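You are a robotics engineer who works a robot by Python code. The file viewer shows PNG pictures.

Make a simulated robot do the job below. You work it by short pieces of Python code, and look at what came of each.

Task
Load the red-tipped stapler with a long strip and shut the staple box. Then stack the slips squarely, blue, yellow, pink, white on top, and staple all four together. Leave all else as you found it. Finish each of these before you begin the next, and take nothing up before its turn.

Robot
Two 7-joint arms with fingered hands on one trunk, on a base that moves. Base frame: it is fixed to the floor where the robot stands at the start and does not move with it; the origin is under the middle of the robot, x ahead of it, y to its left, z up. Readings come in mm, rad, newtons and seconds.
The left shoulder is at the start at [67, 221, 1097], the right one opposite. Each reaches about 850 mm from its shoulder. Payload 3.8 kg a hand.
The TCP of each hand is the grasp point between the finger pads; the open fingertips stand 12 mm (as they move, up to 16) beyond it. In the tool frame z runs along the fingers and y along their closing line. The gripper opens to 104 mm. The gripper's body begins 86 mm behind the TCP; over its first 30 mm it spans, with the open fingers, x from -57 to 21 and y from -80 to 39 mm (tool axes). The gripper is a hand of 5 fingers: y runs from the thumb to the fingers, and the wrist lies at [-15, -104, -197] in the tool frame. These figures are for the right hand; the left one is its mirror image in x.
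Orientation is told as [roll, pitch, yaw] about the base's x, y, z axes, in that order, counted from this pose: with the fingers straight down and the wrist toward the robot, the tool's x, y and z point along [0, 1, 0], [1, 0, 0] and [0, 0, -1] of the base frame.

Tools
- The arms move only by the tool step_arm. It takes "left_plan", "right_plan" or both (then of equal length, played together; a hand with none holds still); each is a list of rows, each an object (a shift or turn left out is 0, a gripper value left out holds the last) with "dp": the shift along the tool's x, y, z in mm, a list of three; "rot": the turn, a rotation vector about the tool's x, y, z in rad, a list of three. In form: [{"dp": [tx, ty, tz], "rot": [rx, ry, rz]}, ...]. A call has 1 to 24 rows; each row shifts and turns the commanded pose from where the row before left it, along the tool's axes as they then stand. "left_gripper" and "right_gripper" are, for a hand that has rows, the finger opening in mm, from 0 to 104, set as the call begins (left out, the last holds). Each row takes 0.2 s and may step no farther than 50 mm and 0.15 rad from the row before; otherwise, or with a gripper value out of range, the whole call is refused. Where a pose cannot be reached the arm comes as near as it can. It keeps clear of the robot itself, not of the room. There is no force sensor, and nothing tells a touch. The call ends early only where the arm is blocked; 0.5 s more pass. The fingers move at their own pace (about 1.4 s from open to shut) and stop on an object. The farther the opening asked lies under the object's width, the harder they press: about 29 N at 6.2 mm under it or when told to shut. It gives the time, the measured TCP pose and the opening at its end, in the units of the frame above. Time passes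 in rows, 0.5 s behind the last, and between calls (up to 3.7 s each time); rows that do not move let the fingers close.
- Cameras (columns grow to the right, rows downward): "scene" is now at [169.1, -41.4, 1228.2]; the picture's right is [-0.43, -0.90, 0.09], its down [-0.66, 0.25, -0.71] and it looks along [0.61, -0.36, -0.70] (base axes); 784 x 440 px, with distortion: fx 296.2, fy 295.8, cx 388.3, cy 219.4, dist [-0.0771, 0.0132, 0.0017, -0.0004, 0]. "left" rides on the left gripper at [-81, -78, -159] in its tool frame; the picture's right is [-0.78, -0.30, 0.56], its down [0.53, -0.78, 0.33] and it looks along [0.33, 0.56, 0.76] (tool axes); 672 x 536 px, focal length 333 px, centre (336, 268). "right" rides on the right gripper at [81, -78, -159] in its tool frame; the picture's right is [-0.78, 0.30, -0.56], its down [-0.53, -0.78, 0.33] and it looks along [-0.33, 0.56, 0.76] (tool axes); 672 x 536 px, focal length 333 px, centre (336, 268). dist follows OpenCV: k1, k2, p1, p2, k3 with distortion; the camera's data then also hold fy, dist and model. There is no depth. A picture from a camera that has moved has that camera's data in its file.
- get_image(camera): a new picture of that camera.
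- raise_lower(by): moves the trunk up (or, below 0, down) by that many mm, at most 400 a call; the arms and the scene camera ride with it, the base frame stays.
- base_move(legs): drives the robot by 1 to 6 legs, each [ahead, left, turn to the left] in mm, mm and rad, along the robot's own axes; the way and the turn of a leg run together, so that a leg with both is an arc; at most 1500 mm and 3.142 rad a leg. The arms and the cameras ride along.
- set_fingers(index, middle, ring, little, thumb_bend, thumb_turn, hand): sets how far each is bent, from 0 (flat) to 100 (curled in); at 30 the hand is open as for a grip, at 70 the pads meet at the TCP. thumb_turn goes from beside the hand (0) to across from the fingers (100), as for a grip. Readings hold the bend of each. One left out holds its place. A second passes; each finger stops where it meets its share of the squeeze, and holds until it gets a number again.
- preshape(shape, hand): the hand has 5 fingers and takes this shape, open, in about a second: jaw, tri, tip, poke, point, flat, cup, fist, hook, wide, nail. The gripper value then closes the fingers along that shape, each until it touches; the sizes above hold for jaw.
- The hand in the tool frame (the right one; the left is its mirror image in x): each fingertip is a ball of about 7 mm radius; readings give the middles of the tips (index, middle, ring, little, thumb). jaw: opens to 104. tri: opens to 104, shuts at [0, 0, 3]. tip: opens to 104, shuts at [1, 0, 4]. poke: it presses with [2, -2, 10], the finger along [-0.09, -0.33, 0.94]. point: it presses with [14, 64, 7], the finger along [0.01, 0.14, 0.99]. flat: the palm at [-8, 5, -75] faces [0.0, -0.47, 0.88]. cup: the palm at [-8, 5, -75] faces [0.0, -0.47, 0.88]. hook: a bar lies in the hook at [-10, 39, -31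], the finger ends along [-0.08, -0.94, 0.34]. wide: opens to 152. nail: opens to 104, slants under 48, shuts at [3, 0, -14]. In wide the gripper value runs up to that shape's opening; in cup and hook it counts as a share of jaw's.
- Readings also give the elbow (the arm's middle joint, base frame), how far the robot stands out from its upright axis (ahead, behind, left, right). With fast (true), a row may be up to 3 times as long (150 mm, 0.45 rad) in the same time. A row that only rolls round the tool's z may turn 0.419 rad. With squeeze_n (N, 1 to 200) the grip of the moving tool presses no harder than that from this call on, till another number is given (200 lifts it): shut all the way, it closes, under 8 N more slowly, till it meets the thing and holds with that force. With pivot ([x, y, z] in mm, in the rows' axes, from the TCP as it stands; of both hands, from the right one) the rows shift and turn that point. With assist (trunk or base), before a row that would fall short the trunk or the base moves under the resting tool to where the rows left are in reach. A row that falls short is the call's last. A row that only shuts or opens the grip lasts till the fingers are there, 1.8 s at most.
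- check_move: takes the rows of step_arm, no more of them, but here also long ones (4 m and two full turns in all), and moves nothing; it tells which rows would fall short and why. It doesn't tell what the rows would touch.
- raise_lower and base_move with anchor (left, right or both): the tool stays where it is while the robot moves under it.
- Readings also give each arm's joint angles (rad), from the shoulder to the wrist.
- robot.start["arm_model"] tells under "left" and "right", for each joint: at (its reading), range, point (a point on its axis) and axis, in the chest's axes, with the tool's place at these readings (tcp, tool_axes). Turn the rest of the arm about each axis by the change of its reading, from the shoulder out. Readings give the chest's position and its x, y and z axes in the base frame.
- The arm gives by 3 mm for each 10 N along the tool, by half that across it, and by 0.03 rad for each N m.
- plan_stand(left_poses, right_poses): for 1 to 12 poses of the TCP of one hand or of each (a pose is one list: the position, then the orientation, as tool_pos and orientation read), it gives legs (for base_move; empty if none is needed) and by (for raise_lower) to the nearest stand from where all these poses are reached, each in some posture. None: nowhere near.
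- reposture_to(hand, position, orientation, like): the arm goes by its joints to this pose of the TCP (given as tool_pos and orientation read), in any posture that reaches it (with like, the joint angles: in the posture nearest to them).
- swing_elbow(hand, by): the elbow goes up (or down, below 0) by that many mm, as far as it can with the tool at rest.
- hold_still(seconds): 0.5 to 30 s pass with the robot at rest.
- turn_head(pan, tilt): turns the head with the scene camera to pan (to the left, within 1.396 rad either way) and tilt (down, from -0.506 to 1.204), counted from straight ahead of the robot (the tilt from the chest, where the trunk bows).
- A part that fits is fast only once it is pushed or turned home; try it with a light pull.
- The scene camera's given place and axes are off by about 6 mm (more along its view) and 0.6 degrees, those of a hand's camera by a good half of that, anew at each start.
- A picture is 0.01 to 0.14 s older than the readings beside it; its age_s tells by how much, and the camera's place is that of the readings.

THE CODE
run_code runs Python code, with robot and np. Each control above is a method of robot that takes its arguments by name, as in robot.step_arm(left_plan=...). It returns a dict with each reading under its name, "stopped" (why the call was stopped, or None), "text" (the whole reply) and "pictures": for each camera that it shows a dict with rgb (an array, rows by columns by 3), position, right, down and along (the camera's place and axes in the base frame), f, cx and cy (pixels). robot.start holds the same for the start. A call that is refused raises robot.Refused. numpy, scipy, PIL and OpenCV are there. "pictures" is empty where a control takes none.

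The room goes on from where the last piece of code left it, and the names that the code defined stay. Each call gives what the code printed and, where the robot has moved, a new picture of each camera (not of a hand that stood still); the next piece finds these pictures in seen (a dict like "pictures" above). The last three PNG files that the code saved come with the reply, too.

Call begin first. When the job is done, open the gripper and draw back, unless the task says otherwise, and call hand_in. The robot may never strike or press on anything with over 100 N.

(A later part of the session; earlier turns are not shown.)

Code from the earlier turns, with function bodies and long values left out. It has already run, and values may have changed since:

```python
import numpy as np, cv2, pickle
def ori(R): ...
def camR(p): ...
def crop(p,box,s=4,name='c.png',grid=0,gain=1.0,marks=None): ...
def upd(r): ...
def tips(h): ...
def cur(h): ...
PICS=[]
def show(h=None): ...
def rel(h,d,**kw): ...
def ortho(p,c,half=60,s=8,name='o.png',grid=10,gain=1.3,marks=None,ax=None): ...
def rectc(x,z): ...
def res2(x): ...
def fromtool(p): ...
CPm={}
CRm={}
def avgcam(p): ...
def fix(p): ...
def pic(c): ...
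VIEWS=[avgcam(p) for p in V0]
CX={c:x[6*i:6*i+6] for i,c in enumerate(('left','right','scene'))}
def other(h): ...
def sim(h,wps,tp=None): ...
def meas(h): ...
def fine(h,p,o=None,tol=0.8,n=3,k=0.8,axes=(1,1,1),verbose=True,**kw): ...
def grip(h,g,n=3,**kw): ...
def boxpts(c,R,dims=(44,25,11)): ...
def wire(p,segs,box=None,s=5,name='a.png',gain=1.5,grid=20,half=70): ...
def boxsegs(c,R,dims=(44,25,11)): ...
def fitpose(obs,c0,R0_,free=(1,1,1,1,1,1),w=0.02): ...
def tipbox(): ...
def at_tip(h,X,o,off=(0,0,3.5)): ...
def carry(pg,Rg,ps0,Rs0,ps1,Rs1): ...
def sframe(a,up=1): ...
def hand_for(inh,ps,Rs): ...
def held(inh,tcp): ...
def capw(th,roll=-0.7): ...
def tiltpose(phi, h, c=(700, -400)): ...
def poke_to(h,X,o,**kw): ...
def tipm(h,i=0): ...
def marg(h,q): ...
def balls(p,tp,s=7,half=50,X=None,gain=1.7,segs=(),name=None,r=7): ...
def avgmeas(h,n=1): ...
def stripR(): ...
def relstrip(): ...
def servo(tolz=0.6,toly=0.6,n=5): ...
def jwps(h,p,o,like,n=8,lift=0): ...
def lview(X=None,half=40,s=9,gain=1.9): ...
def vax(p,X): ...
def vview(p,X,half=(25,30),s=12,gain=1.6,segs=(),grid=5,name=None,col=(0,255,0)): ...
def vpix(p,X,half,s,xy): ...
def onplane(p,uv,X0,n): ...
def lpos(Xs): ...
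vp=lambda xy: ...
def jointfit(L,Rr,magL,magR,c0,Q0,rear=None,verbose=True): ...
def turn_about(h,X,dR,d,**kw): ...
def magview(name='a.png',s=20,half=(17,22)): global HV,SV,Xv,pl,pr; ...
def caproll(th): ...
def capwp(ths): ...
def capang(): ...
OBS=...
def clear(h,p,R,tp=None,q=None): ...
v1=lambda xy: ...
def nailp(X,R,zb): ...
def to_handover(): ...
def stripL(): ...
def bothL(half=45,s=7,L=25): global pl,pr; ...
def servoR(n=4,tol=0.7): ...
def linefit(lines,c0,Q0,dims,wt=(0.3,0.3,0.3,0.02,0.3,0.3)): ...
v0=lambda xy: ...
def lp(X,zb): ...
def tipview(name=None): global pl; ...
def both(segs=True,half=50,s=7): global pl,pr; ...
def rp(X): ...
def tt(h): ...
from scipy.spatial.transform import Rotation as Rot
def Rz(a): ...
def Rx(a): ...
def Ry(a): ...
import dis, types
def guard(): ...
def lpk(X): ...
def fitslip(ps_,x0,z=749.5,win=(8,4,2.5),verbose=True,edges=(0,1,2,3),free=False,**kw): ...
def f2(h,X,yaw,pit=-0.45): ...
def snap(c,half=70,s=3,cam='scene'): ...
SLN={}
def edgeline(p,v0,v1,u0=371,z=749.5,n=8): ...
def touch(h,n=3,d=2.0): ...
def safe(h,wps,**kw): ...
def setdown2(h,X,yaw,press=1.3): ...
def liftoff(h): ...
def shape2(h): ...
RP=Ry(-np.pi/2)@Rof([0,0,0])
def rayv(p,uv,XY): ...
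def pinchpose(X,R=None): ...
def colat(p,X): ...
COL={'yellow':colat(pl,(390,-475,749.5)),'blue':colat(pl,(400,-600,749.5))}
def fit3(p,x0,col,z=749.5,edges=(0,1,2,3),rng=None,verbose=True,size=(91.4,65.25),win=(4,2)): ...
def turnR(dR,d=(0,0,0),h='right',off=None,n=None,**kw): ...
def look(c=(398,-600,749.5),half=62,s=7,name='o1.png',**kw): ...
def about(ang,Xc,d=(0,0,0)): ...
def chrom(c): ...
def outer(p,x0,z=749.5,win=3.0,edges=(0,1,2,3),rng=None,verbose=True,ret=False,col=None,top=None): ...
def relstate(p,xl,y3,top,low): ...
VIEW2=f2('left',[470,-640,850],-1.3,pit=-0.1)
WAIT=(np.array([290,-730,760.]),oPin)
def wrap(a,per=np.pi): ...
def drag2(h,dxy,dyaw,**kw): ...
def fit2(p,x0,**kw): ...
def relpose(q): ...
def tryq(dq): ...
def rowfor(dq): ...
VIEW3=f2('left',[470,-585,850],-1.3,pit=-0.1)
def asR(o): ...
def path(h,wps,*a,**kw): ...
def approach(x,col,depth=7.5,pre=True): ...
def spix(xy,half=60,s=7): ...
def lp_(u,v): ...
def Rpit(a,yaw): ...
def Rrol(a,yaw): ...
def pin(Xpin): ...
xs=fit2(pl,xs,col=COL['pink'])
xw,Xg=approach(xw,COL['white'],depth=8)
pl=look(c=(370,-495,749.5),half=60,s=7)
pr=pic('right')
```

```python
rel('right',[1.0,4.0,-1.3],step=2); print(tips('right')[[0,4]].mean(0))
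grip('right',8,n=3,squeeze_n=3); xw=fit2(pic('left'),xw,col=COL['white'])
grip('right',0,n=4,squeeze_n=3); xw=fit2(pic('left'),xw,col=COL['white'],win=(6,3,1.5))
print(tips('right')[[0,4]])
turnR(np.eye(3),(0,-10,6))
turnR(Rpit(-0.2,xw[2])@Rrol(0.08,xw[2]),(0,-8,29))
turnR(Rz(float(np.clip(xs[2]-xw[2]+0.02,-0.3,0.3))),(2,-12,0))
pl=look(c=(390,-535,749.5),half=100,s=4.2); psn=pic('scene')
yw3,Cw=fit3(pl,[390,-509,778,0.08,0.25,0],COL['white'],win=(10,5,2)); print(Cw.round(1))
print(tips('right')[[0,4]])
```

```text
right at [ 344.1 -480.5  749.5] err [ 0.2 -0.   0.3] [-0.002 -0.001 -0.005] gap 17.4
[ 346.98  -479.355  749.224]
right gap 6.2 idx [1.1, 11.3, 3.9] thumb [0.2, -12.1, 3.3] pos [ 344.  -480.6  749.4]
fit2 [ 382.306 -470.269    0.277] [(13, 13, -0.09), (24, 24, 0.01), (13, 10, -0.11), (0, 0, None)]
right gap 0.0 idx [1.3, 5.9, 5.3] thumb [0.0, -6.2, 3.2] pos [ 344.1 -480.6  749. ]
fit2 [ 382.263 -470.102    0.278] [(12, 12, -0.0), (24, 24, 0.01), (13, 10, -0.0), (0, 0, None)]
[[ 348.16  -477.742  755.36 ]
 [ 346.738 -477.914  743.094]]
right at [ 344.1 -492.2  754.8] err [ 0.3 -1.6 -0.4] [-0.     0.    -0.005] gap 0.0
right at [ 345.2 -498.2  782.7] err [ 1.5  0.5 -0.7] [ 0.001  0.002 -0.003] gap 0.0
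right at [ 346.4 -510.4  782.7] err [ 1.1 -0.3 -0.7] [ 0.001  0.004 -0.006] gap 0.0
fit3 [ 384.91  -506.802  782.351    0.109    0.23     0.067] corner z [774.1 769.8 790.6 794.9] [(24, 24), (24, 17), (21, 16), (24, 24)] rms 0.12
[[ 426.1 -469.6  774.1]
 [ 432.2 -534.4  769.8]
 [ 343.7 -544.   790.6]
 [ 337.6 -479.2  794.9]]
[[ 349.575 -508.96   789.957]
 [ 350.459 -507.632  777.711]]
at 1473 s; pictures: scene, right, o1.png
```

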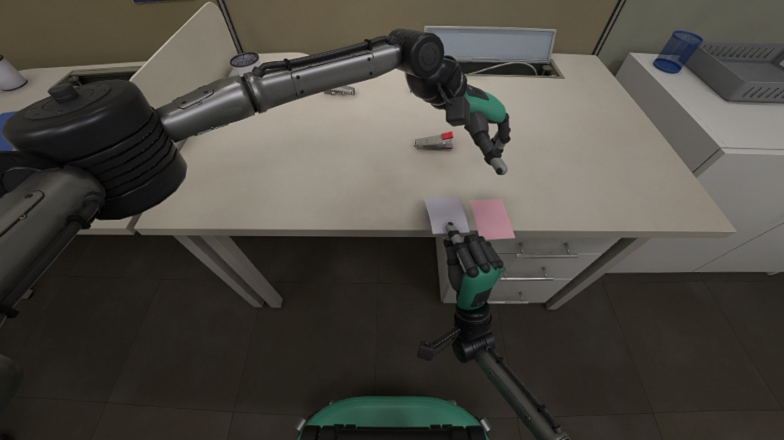

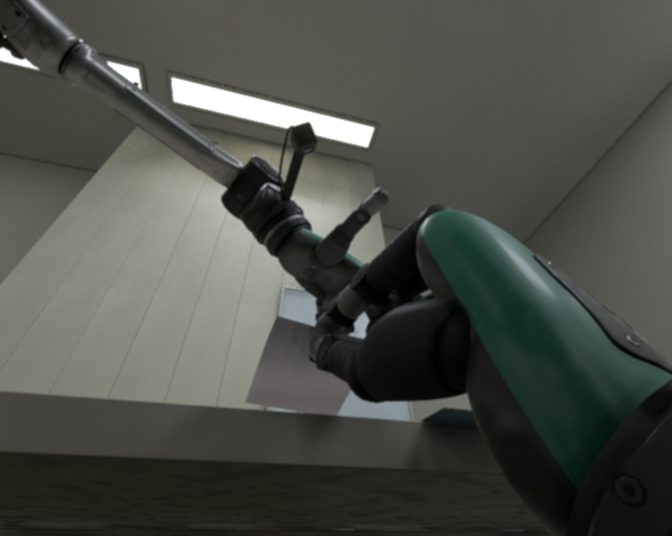

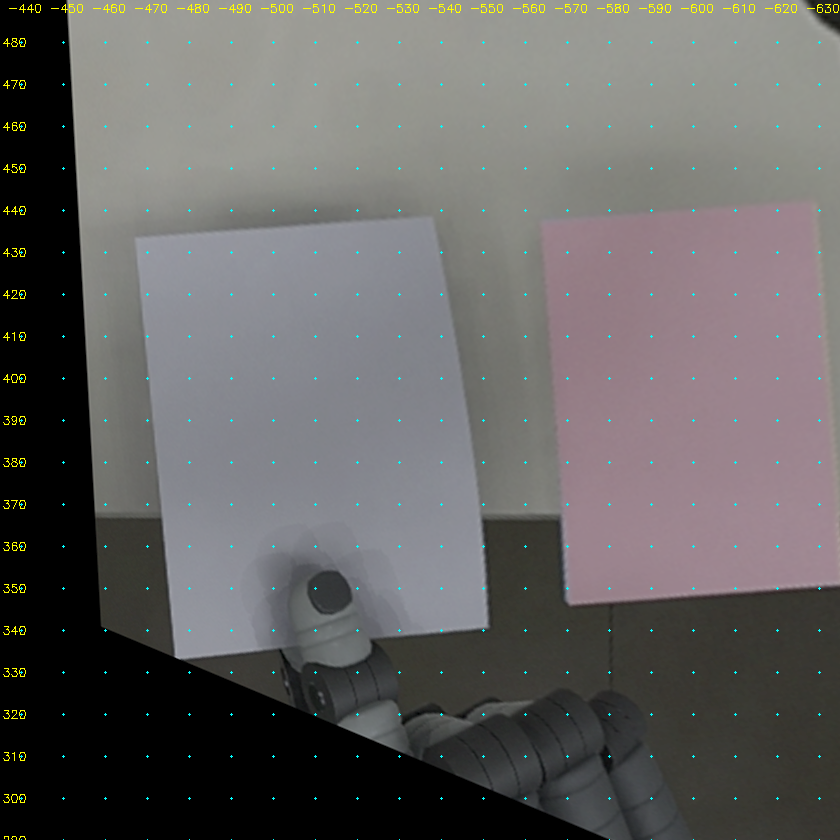

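```python
safe('left',[VIEW2]); pl=pic('left'); xs=fit2(pl,xs,col=COL['pink']); xs=outer(pl,xs); print(rectc(xs,749.5).round(1))
turnR(Rz(-0.025)@Rrol(-0.06,0.1),(0,-30,3))
turnR(np.eye(3),(12.6,-61,0))
pl=look()
yw3,Cw=fit3(pl,[397,-599,784,0.075,0.23,0],COL['white'],win=(8,4,2)); print(Cw.round(1))
print(tips('right')[[0,4]])
```

```text
left at [ 461.5 -614.6  848.5] err [ 0.6  0.  -2.8] [ 0.002  0.011 -0.002] gap 127.8
fit2 [ 395.422 -599.026    0.073] [(24, 24, -0.24), (24, 8, -0.93), (24, 24, -0.22), (24, 24, -0.03)]
outer [ 395.406 -599.056    0.076] [(36, 32), (33, 29), (36, 36), (33, 30)]
[[ 438.5 -563.   749.5]
 [ 443.5 -628.1  749.5]
 [ 352.3 -635.1  749.5]
 [ 347.3 -570.   749.5]]
right at [ 346.8 -540.5  787.7] err [ 1.5 -0.6  1.2] [-0.002  0.002 -0.002] gap 0.0
right at [ 358.6 -603.5  787.7] err [ 0.7 -2.6  1.2] [ 0.     0.001 -0.002] gap 0.0
fit3 [ 397.584 -600.125  786.217    0.065    0.206    0.011] corner z [777.2 776.5 795.2 795.9] [(24, 24), (24, 17), (24, 18), (24, 21)] rms 0.18
[[ 440.2 -564.6  777.2]
 [ 444.3 -629.8  776.5]
 [ 355.  -635.6  795.2]
 [ 350.9 -570.5  795.9]]
[[ 361.718 -601.755  794.884]
 [ 362.718 -601.196  782.588]]
at 1480 s; pictures: scene, right, left, o1.png
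```

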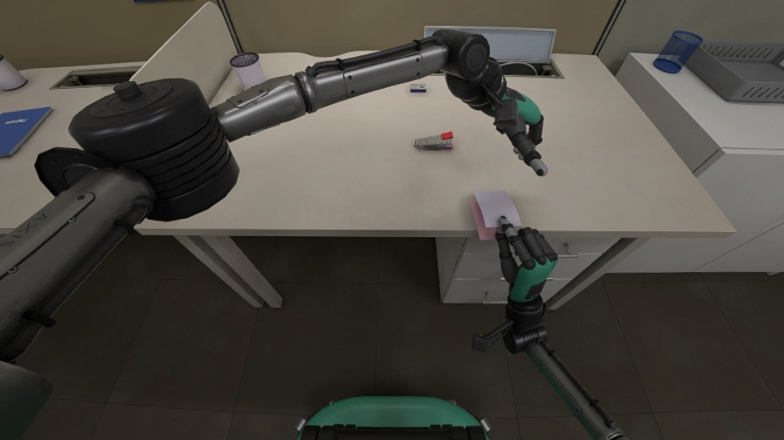

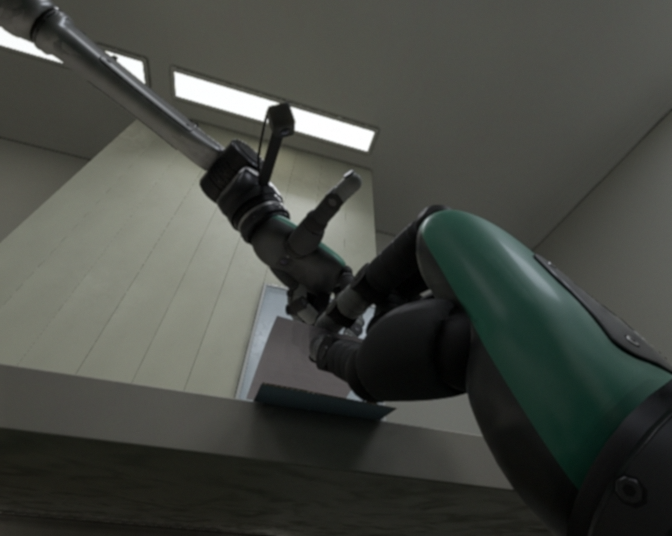

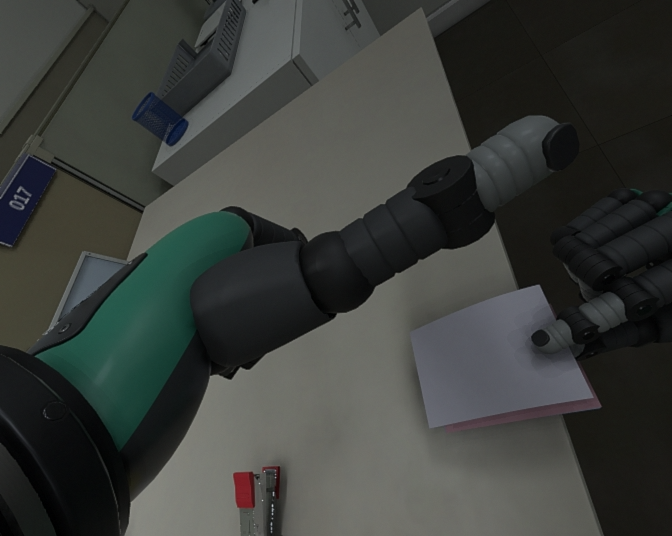

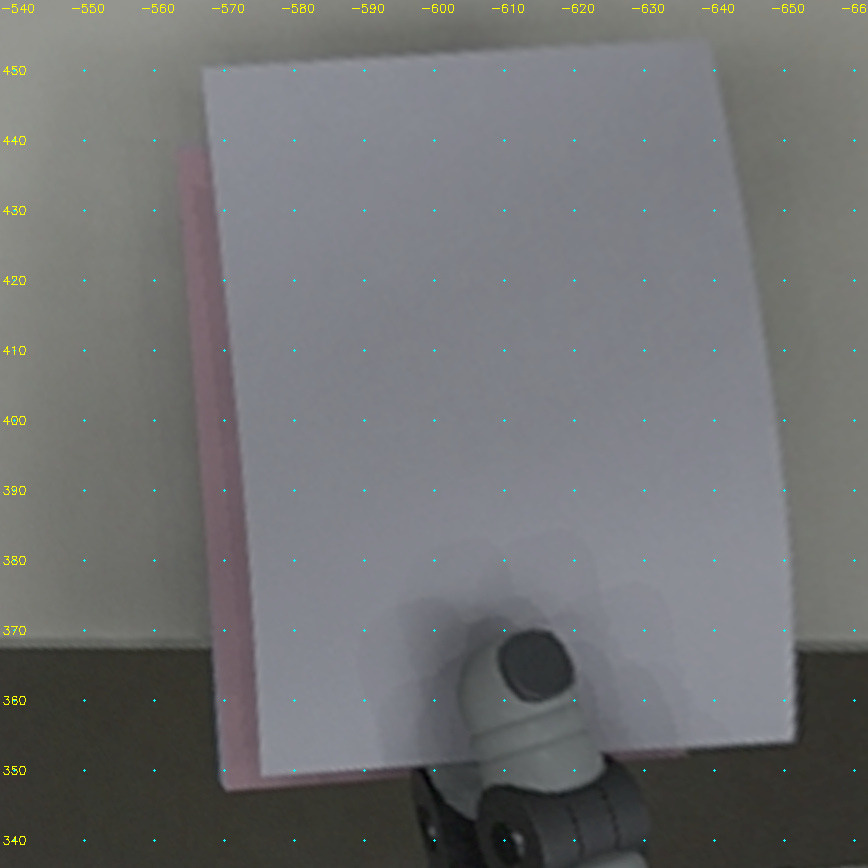

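```python
turnR(Rz(0.009)@Rpit(0.16,xs[2]),(1.2,0.3,-7))
pl=pic('left'); xs,yw3,far,near=relstate(pl,xs,yw3+[0,0,-13,0,0.15,0],'white','pink')
turnR(Rpit(0.11,xs[2]),(float(np.clip(-0.5*far[0],-1,1)),float(np.clip(-0.6*near[1],-1.5,1.5)),-3.5))
pl=look(); xs,yw3,far,near=relstate(pl,xs,yw3+[0,0,-4,0,0.0,0],'white','pink')
print(tips('right')[[0,4]])
```

```text
right at [ 359.4 -600.4  779.3] err [ 0.2  0.2 -0.8] [ 0.005  0.002 -0.005] gap 0.0
outer [ 395.172 -598.832    0.075] [(0, 0), (1, 0), (19, 19), (18, 18)]
top [ 396.986 -597.436  773.868    0.095    0.342    0.024] | far [-0.7  2.1  9. ] near [ 4.6  0.4 39.7] dyaw 0.02
right at [ 360.2 -601.   776.6] err [ 0.4 -0.1 -0.3] [ 0.004  0.002 -0.001] gap 0.0
outer [ 395.265 -599.023    0.071] [(1, 0), (3, 1), (18, 18), (15, 15)]
top [ 397.208 -597.687  767.263    0.108    0.331    0.017] | far [-0.5  2.8  2.9] near [ 4.5 -0.4 32.6] dyaw 0.037
[[ 365.095 -599.052  782.66 ]
 [ 362.771 -598.705  770.536]]
at 1483 s; pictures: scene, right, o1.png
```

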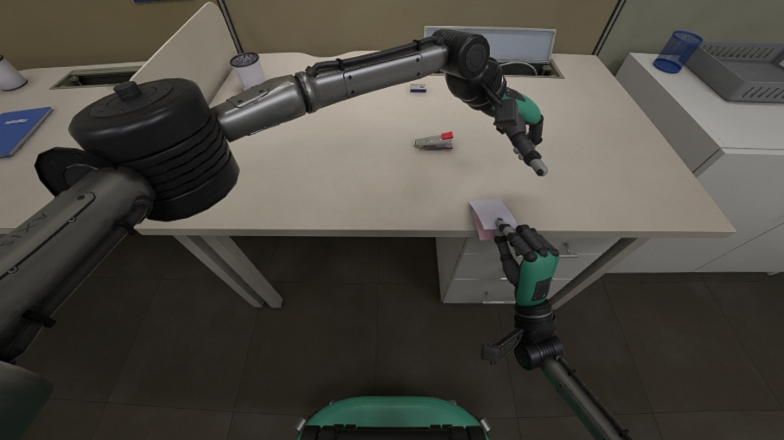

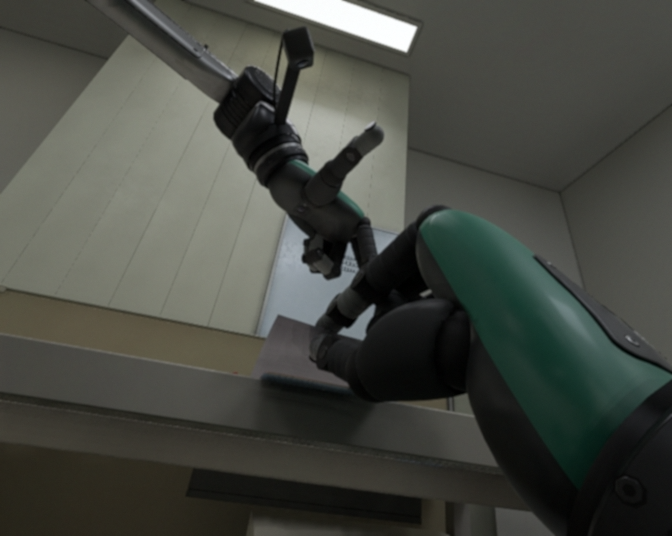

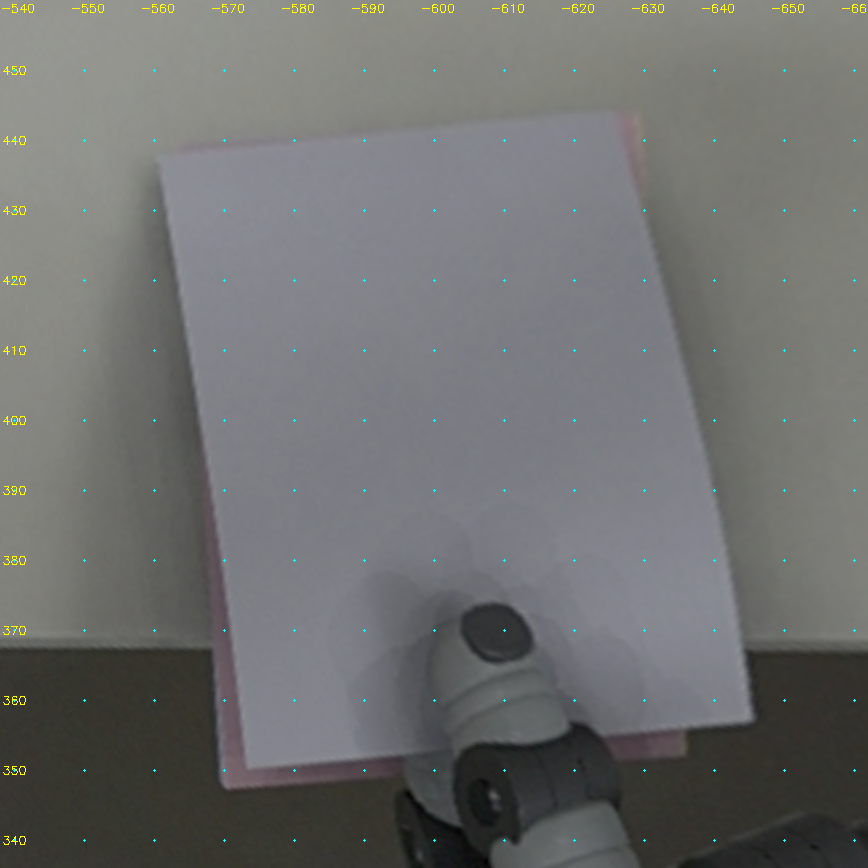

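```python
about(-0.030,cur('right')[0],(0,0,0))
pl=pic('left'); xs,yw3,far,near=relstate(pl,xs,yw3+[0,-1.3,0,-0.03,0,0],'white','pink')
def corr(far,near,k=0.6): return float(np.clip(-k*(far[1]-near[1])/88,-0.02,0.02)), float(np.clip(-k*far[0],-1.2,1.2)), float(np.clip(-k*near[1],-1.2,1.2))
a_,du_,dv_=corr(far,near)
turnR(Rz(a_)@Rpit(0.11,xs[2]),(-1.3+du_,dv_,-3.3))
pl=pic('left'); xs,yw3,far,near=relstate(pl,xs,yw3+[0,0,-3,0,-0.06,0],'white','pink')
a_,du_,dv_=corr(far,near)
turnR(Rz(a_)@Rpit(0.10,xs[2]),(-0.9+du_,dv_,-3.0))
pl=look(); xs,yw3,far,near=relstate(pl,xs,yw3+[0,0,-3,0,-0.06,0],'white','pink')
print(tips('right')[[0,4]]); pr=pic('right'); crop(pr,(240,280,400,420),s=5,name='c.png',grid=0,gain=2.5)
```

```text
right at [ 360.8 -600.7  776.3] err [ 1.   0.2 -0.6] [ 0.003  0.001 -0.004] gap 0.0
outer [ 395.107 -599.023    0.073] [(0, 0), (1, 0), (20, 19), (22, 21)]
top [ 397.861 -598.84   766.691    0.071    0.328    0.009] | far [ 0.3 -0.1  2.5] near [ 5.2  0.  31.9] dyaw -0.001
right at [ 359.2 -601.8  774. ] err [ 0.8 -0.9  0. ] [ 0.005 -0.002 -0.007] gap 0.0
Traceback (most recent call last):
  File "code316", line 6, in <module>
    pl=pic('left'); xs,yw3,far,near=relstate(pl,xs,yw3+[0,0,-3,0,-0.06,0],'white','pink')
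  File "code316", line 3, in corr
    def corr(far,near,k=0.6): return float(np.clip(-k*(far[1]-near[1])/88,-0.02,0.02)), float(np.clip(-k*far[0],-1.2,1.2)), float(np.clip(-k*near[1],-1.2,1.2))
                                                       ~~~^^^
KeyError: 1
at 1484 s; pictures: scene, right
```

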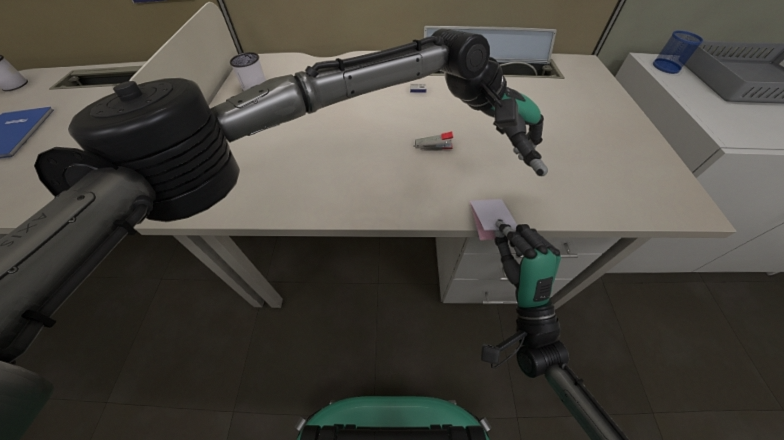

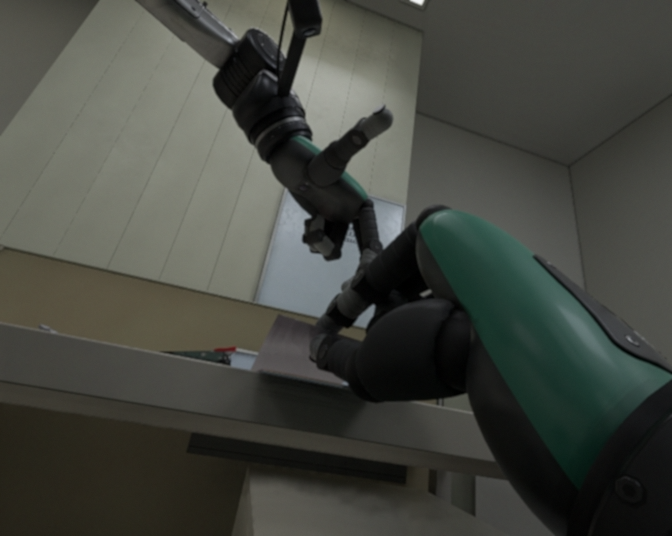

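```python
corr3=corr
import gc
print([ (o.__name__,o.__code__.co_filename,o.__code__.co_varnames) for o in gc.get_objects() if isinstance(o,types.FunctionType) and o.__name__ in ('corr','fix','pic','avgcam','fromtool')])
dis.dis(pic)
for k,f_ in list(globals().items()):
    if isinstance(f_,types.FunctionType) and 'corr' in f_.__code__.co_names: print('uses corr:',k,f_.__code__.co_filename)
```

```text
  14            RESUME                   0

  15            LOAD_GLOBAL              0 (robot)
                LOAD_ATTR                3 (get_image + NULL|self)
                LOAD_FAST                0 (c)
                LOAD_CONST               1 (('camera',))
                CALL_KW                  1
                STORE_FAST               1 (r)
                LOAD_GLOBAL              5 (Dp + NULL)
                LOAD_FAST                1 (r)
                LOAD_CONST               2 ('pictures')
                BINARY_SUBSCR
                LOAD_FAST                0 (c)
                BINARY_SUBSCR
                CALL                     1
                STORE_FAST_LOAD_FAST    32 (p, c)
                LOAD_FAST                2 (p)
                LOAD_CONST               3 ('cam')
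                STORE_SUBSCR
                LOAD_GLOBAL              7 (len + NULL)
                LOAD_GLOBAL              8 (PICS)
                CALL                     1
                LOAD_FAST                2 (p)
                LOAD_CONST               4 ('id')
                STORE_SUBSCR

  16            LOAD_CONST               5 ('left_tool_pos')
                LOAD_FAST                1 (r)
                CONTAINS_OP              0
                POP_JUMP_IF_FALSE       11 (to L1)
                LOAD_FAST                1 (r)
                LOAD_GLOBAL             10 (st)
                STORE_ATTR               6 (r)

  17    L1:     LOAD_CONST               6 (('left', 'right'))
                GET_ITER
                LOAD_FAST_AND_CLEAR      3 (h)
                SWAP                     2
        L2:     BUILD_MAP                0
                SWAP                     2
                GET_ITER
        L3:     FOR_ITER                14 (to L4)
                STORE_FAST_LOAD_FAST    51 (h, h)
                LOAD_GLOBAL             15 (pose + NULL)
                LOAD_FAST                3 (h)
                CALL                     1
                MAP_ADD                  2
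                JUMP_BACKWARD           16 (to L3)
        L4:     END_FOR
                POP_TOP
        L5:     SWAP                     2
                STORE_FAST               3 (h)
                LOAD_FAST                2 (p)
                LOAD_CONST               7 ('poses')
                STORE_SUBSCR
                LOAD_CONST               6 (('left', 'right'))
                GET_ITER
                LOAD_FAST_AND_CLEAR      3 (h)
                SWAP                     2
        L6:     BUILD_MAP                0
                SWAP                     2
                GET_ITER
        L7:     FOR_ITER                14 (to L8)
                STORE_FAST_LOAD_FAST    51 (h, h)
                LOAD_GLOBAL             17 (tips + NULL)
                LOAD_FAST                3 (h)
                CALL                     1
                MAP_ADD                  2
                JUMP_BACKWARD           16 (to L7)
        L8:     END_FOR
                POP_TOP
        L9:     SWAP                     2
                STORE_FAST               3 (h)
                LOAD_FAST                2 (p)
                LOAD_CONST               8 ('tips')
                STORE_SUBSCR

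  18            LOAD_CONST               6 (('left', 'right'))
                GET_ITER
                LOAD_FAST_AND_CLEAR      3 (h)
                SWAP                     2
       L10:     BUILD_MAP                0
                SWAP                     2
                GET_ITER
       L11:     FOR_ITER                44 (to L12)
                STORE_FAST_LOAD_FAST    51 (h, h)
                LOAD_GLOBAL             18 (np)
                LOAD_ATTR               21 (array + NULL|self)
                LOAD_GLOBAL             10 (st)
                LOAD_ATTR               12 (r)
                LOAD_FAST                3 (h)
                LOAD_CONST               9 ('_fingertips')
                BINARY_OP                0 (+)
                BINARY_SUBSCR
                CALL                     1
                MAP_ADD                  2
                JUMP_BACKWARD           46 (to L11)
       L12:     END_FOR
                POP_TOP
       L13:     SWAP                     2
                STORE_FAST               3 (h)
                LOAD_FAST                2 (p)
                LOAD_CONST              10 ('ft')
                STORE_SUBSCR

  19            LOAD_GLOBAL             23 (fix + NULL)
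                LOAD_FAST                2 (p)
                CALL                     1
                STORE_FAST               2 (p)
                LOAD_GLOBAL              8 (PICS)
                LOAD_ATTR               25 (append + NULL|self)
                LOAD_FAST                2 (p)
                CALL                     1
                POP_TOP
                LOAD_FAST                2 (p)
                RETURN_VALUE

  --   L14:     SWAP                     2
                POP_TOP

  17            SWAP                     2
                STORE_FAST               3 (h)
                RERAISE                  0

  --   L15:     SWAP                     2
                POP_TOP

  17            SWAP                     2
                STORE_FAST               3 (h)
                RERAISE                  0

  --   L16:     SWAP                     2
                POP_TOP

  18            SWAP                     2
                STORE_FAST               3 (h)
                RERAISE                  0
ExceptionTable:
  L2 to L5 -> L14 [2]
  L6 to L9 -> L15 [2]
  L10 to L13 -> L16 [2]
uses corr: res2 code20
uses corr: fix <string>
at 1484 s; pictures: none, as the robot has not moved
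```

```python
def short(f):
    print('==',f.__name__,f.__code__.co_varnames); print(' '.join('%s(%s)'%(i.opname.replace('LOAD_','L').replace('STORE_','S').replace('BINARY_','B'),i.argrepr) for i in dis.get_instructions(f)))
short(fix); short(res2); short(fromtool); short(avgcam)
print({k:np.round(v,4) for k,v in CX.items()})
print([k for k in VIEWS.keys()][:5] if isinstance(VIEWS,dict) else type(VIEWS))
```

```text
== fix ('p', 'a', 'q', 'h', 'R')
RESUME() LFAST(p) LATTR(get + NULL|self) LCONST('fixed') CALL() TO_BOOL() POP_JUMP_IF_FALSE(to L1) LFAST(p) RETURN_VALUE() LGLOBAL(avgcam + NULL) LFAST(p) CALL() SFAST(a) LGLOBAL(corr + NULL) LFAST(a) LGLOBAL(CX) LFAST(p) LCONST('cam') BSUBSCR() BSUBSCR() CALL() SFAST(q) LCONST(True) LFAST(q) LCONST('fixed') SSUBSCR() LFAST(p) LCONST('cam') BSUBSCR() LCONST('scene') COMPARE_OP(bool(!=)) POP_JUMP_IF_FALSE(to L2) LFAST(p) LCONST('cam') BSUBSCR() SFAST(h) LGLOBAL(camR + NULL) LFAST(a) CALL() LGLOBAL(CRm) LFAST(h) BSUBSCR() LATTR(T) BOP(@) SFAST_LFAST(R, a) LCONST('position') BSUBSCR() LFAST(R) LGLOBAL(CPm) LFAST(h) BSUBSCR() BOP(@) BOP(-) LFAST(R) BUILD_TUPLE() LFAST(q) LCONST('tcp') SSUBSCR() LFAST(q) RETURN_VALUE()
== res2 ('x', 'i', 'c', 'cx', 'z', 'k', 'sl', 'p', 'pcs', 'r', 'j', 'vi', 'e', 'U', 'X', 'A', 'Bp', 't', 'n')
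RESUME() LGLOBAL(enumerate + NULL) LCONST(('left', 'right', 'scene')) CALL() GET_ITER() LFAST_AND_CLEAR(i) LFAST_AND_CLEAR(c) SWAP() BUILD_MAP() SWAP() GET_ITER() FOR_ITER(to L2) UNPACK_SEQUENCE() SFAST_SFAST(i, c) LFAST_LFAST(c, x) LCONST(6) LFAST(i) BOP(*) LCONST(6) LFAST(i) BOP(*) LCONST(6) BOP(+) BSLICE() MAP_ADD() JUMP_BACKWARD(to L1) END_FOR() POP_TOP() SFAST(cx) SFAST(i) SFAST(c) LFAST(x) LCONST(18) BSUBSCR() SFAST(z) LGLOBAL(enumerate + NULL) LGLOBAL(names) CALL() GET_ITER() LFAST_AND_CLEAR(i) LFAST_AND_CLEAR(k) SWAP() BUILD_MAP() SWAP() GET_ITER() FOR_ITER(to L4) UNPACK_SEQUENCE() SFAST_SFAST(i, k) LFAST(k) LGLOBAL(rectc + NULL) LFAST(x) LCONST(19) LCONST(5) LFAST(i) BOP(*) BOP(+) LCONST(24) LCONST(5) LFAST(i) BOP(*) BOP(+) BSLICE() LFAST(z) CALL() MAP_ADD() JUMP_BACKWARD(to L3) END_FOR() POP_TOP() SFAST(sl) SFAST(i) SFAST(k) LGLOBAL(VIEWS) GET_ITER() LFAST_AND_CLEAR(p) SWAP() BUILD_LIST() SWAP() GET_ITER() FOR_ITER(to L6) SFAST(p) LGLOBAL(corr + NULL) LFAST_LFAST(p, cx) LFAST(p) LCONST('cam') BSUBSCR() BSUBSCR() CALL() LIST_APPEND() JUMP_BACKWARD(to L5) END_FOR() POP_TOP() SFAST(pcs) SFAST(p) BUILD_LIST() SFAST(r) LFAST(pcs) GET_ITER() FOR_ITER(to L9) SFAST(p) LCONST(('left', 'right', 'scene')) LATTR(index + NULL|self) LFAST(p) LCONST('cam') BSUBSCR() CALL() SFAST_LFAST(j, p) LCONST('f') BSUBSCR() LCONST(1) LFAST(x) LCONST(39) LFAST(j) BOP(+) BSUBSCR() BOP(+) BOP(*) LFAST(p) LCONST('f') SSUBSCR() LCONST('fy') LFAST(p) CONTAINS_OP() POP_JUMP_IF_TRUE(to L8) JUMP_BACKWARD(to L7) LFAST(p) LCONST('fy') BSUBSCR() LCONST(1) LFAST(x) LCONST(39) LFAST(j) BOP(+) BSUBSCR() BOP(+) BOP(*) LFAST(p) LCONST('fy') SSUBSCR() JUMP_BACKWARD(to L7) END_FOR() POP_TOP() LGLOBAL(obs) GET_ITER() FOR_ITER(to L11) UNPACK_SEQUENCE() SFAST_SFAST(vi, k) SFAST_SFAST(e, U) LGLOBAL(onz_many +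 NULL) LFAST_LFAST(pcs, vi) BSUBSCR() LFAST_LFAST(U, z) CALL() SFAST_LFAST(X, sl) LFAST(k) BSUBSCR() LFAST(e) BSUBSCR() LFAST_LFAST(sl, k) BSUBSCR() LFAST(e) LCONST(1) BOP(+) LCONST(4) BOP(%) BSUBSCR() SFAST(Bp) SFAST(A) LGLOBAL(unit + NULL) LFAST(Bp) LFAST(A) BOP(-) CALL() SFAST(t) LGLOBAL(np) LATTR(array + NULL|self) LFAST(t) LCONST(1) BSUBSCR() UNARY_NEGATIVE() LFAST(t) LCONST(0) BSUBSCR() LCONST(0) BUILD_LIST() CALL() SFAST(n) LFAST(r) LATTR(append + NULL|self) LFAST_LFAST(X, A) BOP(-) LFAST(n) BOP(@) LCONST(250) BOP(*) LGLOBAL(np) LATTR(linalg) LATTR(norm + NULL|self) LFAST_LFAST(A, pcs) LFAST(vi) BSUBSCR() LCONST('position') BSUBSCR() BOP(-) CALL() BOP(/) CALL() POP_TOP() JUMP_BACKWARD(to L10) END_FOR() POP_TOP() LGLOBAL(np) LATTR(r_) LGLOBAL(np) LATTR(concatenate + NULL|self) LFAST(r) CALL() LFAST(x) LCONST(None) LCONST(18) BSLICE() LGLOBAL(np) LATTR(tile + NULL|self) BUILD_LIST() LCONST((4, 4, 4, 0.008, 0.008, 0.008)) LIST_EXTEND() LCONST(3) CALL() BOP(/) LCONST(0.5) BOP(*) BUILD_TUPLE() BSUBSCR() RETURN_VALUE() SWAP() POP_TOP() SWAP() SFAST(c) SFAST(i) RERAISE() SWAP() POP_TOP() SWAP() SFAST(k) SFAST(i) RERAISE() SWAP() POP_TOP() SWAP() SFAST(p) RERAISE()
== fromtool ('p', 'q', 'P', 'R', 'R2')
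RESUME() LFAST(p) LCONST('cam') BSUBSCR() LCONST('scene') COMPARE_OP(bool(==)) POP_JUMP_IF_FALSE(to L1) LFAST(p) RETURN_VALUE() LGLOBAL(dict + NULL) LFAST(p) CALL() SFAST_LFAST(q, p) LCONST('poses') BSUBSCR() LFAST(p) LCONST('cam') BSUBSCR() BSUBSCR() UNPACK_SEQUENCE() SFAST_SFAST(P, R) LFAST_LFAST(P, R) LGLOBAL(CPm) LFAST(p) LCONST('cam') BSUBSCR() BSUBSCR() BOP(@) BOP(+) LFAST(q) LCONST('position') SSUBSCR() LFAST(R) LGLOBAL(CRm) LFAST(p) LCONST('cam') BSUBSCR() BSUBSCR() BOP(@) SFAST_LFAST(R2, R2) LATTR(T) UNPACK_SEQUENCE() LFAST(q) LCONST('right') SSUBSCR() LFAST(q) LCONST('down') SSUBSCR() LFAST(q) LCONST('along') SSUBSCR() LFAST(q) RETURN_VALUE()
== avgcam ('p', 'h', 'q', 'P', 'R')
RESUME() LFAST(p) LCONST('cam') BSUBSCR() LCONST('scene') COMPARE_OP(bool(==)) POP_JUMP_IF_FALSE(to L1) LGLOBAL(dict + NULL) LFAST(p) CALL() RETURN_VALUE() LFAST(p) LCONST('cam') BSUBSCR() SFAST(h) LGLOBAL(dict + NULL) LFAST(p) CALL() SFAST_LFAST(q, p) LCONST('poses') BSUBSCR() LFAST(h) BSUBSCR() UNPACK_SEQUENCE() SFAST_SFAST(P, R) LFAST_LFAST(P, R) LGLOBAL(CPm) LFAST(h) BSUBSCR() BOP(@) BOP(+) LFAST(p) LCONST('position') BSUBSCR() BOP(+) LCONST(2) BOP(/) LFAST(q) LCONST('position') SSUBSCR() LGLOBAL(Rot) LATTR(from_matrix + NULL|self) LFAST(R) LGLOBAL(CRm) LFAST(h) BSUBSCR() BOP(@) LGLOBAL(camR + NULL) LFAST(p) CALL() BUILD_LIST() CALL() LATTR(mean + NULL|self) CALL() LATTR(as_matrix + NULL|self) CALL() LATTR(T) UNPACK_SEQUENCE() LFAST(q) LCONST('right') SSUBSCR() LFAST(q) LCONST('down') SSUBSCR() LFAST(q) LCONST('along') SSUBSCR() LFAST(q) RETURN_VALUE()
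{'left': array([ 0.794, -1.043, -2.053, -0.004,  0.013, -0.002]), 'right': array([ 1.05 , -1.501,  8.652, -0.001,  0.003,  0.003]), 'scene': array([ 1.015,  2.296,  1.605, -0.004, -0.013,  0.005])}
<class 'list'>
at 1484 s; pictures: none, as the robot has not moved
```

```python
def corr(p,x):
    q=dict(p); R=camR(p)
    q['position']=p['position']+R@np.array(x[:3]); R2=R@Rot.from_rotvec(x[3:6]).as_matrix()
    q['right'],q['down'],q['along']=R2.T
    return q
for p in [q_ for q_ in PICS if 'tcp' in q_][-40::8]:
    h=p['cam']; P_,R_=p['tcp']; a=dict(p); a['position']=P_+R_@CPm[h]; a['right'],a['down'],a['along']=(R_@CRm[h]).T
    q=corr(a,CX[h]); print(h,np.abs(q['position']-p['position']).max().round(5),np.abs(camR(q)-camR(p)).max().round(6))
_F={k:f_ for k,f_ in globals().items() if isinstance(f_,types.FunctionType) and k in ('corr','fix','avgcam','camR','Dp','pic','proj','onz','tri','rectc','upd','fk','ik','sim','chest','spheres','clear','handgap','go','rel','fine','grip','meas','base','show','other')}
_g0=guard
def guard():
    _g0()
    for k in _F: assert globals()[k] is _F[k],k+' overwritten'
pl=look(); xs,yw3,far,near=relstate(pl,xs,yw3+[0,0,-3,0,-0.06,0],'white','pink')
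```

```text
left 0.0 0.0
left 0.0 0.0
left 0.0 0.0
right 0.0 0.0
left 0.0 0.0
outer [ 395.169 -599.053    0.07 ] [(0, 0), (0, 0), (18, 18), (26, 24)]
top [ 396.795 -599.979  762.298    0.081    0.27    -0.001] | far [-0.1 -0.6  0.6] near [ 3.2 -1.5 25. ] dyaw 0.01
at 1484 s; pictures: o1.png
```

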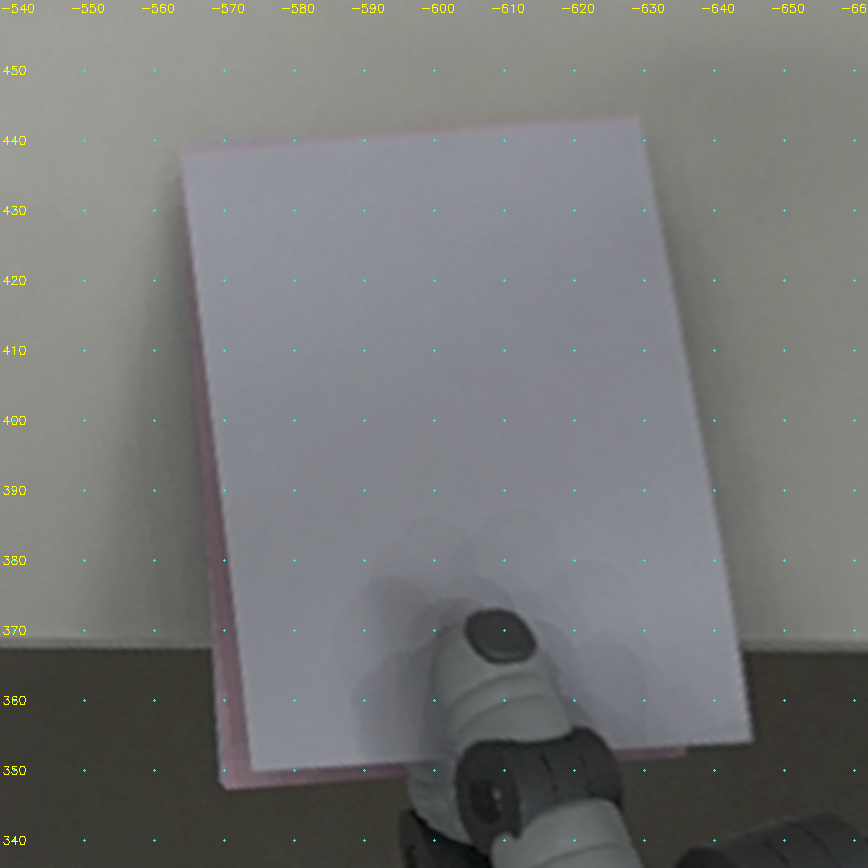

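```python
turnR(Rz(-0.009)@Rpit(0.09,xs[2]),(-0.5,1.2,-2.8))
pl=look(); xs_,yw3,far,near=relstate(pl,xs,yw3+[0,0,-3,0,-0.05,0],'white','pink')
print(tips('right')[[0,4]]); pr=pic('right'); crop(pr,(240,280,400,420),s=5,name='c.png',grid=0,gain=2.5)
```

```text
right at [ 358.8 -601.6  772.1] err [ 0.7 -2.   0.6] [ 0.004  0.004 -0.007] gap 0.0
outer [ 395.08  -598.688    0.076] [(0, 0), (0, 0), (19, 19), (7, 7)]
top [ 397.708 -598.446  758.902    0.08     0.22     0.014] | far [ 1.5  0.2 -0.6] near [ 3.7 -0.1 19.4] dyaw 0.004
[[ 364.949 -599.846  777.013]
 [ 360.25  -599.533  765.597]]
at 1485 s; pictures: scene, right, o1.png, c.png
```

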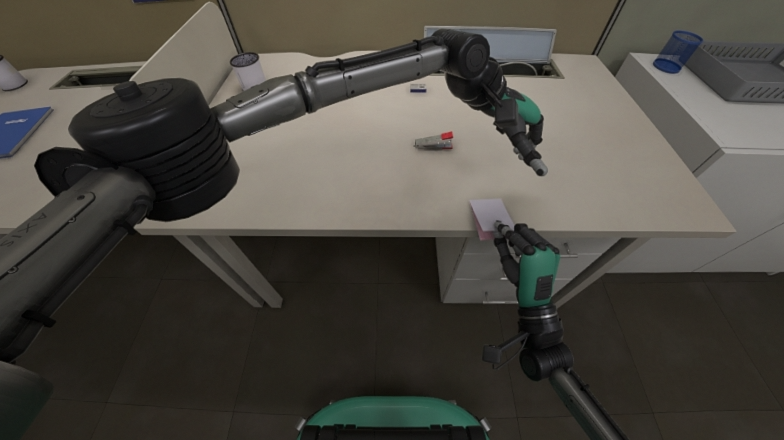

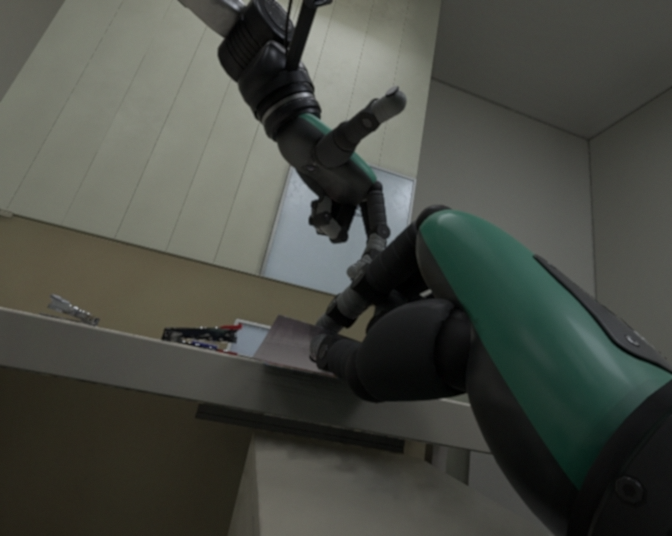

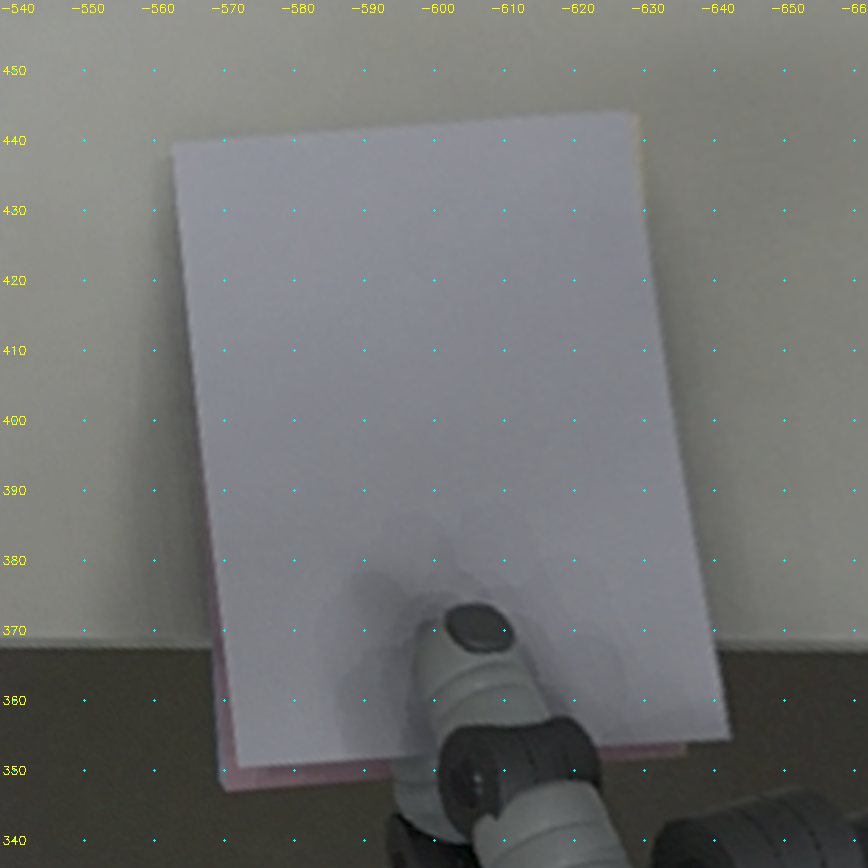

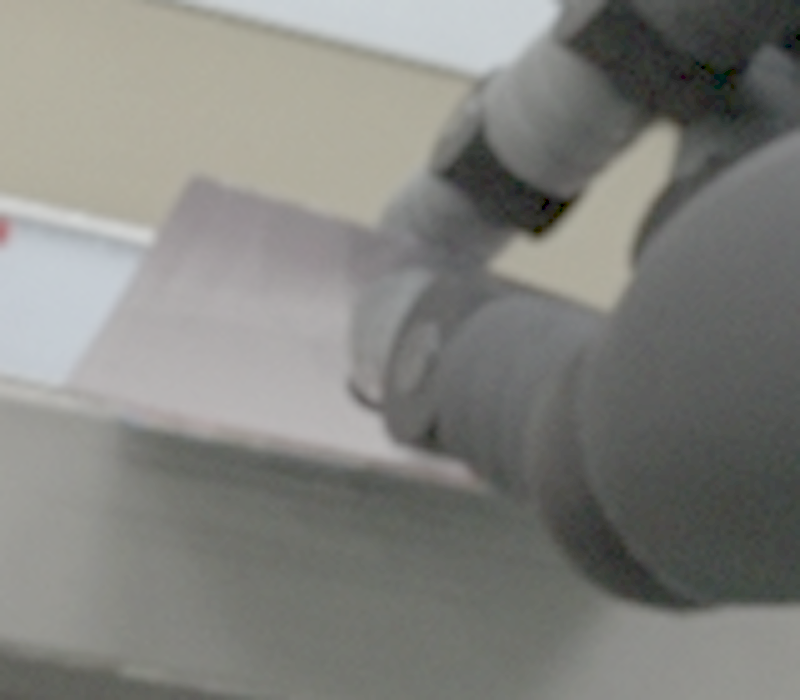

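```python
Rr_=Rpit(0.22,xs[2]); axl=Rr_@np.array([np.cos(xs[2]),np.sin(xs[2]),0])
turnR(Rot.from_rotvec(-0.05*axl).as_matrix(),(-1.2,-0.3,0))
pl=look(); xs_,yw3,far,near=relstate(pl,xs,yw3,'white','pink')
for it in range(2):
    if abs(far[0])<0.7 and abs(far[1])<0.7 and abs(near[1])<0.7: break
    a_,du_,dv_=corr3(far,near,0.7); turnR(Rz(a_),(du_,dv_,0))
    pl=look(); xs_,yw3,far,near=relstate(pl,xs,yw3,'white','pink')
```

```text
right at [ 357.6 -600.4  770.7] err [ 0.7 -0.5 -0.8] [ 0.001 -0.002 -0.005] gap 0.0
outer [ 394.891 -598.776    0.077] [(0, 0), (0, 0), (13, 13), (7, 7)]
top [ 396.231 -598.688  759.928    0.071    0.217    0.002] | far [ 0.3 -0.3  0.6] near [ 2.4  0.3 20.3] dyaw -0.007
at 1486 s; pictures: scene, right, o1.png
```

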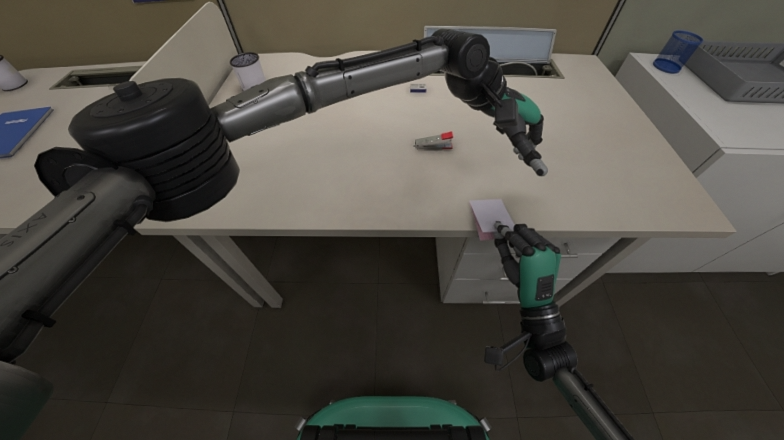

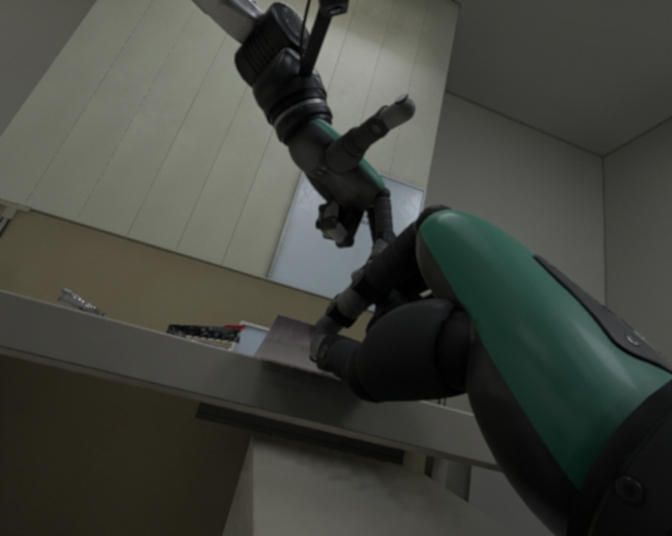

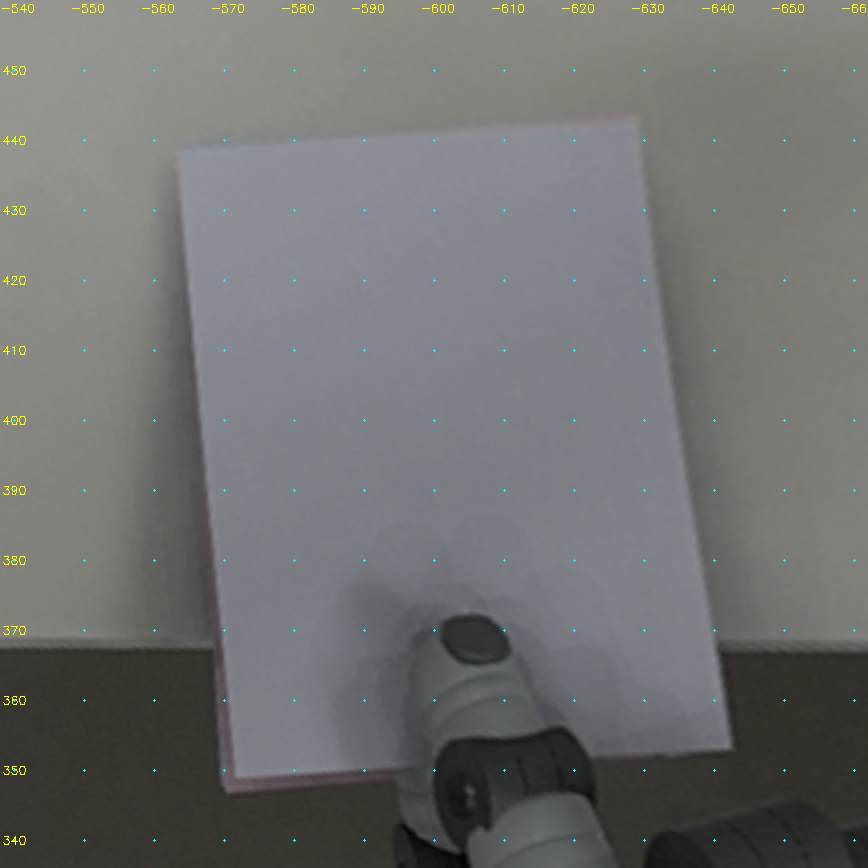

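```python
pin(np.array([421,-597.0]))
rel('left',[0,0,-0.7],step=0.7)
pa=look(name='o2.png')
grip('right',6,n=3)
rel('right',[-30,-3,0],step=4)
liftoff('left'); rel('left',[0,0,30],step=15)
safe('left',[VIEW2]); pl=look(s=8,half=56,c=(396,-600,749.5))
xs=fit2(pl,xs,col=COL['white']); xo=outer(pl,xs)
```

```text
left at [ 413.4 -571.2  780.4] err [ 1.2  1.6 -1.6] [ 0.     0.01  -0.001] gap 127.8
left at [ 410.8 -571.7  755.3] err [-1.4  1.  -2.7] [ 0.004  0.015 -0.003] gap 127.8
left fine [ 412.2 -573.5  759. ] err [-0.  -0.8  1. ] [ 0.004  0.015 -0.002] it 2 cmd [ 413.6 -572.9  759.7]
left at [ 414.  -574.1  750.9] err [ 0.5 -1.1 -0.6] [ 0.004  0.015 -0.003] gap 127.8
[[415.0, -601.0, 759.6], [430.9, -596.5, 758.8]]
left at [ 413.3 -574.   751.2] err [-0.2 -1.   1.9] [ 0.002  0.013 -0.001] gap 127.8
[[414.4, -600.9, 760.0], [430.5, -596.0, 759.5]]
left at [ 414.6 -574.6  748.8] err [ 1.  -1.7  1.1] [-0.003  0.01  -0.003] gap 127.8
[[415.5, -601.5, 757.7], [431.7, -596.6, 757.2]] [55.0, 55.0]
left at [ 414.6 -574.6  748.8] err [ 1.1 -1.6  1.8] [-0.005  0.009 -0.003] gap 127.8
right gap 5.9 idx [1.1, 9.5, 3.8] thumb [0.1, -11.5, 3.2] pos [ 356.2 -601.3  771.9]
right at [ 328.4 -604.9  772.2] err [ 1.5 -2.   0.7] [ 0.002 -0.002 -0.003] gap 5.9
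left at [ 414.2 -573.7  763. ] err [ 0.7 -0.8 -0.5] [ 0.003  0.015 -0.002] gap 127.7
left at [ 414.8 -573.   792.3] err [ 1.2 -0.1 -1.2] [ 0.004  0.012 -0.   ] gap 127.7
left at [ 462.1 -615.5  849.5] err [ 1.2 -0.9 -1.8] [-0.001  0.012 -0.003] gap 127.7
fit2 [ 393.67  -599.295    0.064] [(24, 22, -0.43), (24, 10, -0.74), (24, 24, -0.22), (24, 24, -0.11)]
outer [ 393.622 -599.169    0.067] [(36, 1), (33, 28), (36, 36), (33, 33)]
at 1502 s; pictures: scene, right, o2.png, o1.png
```

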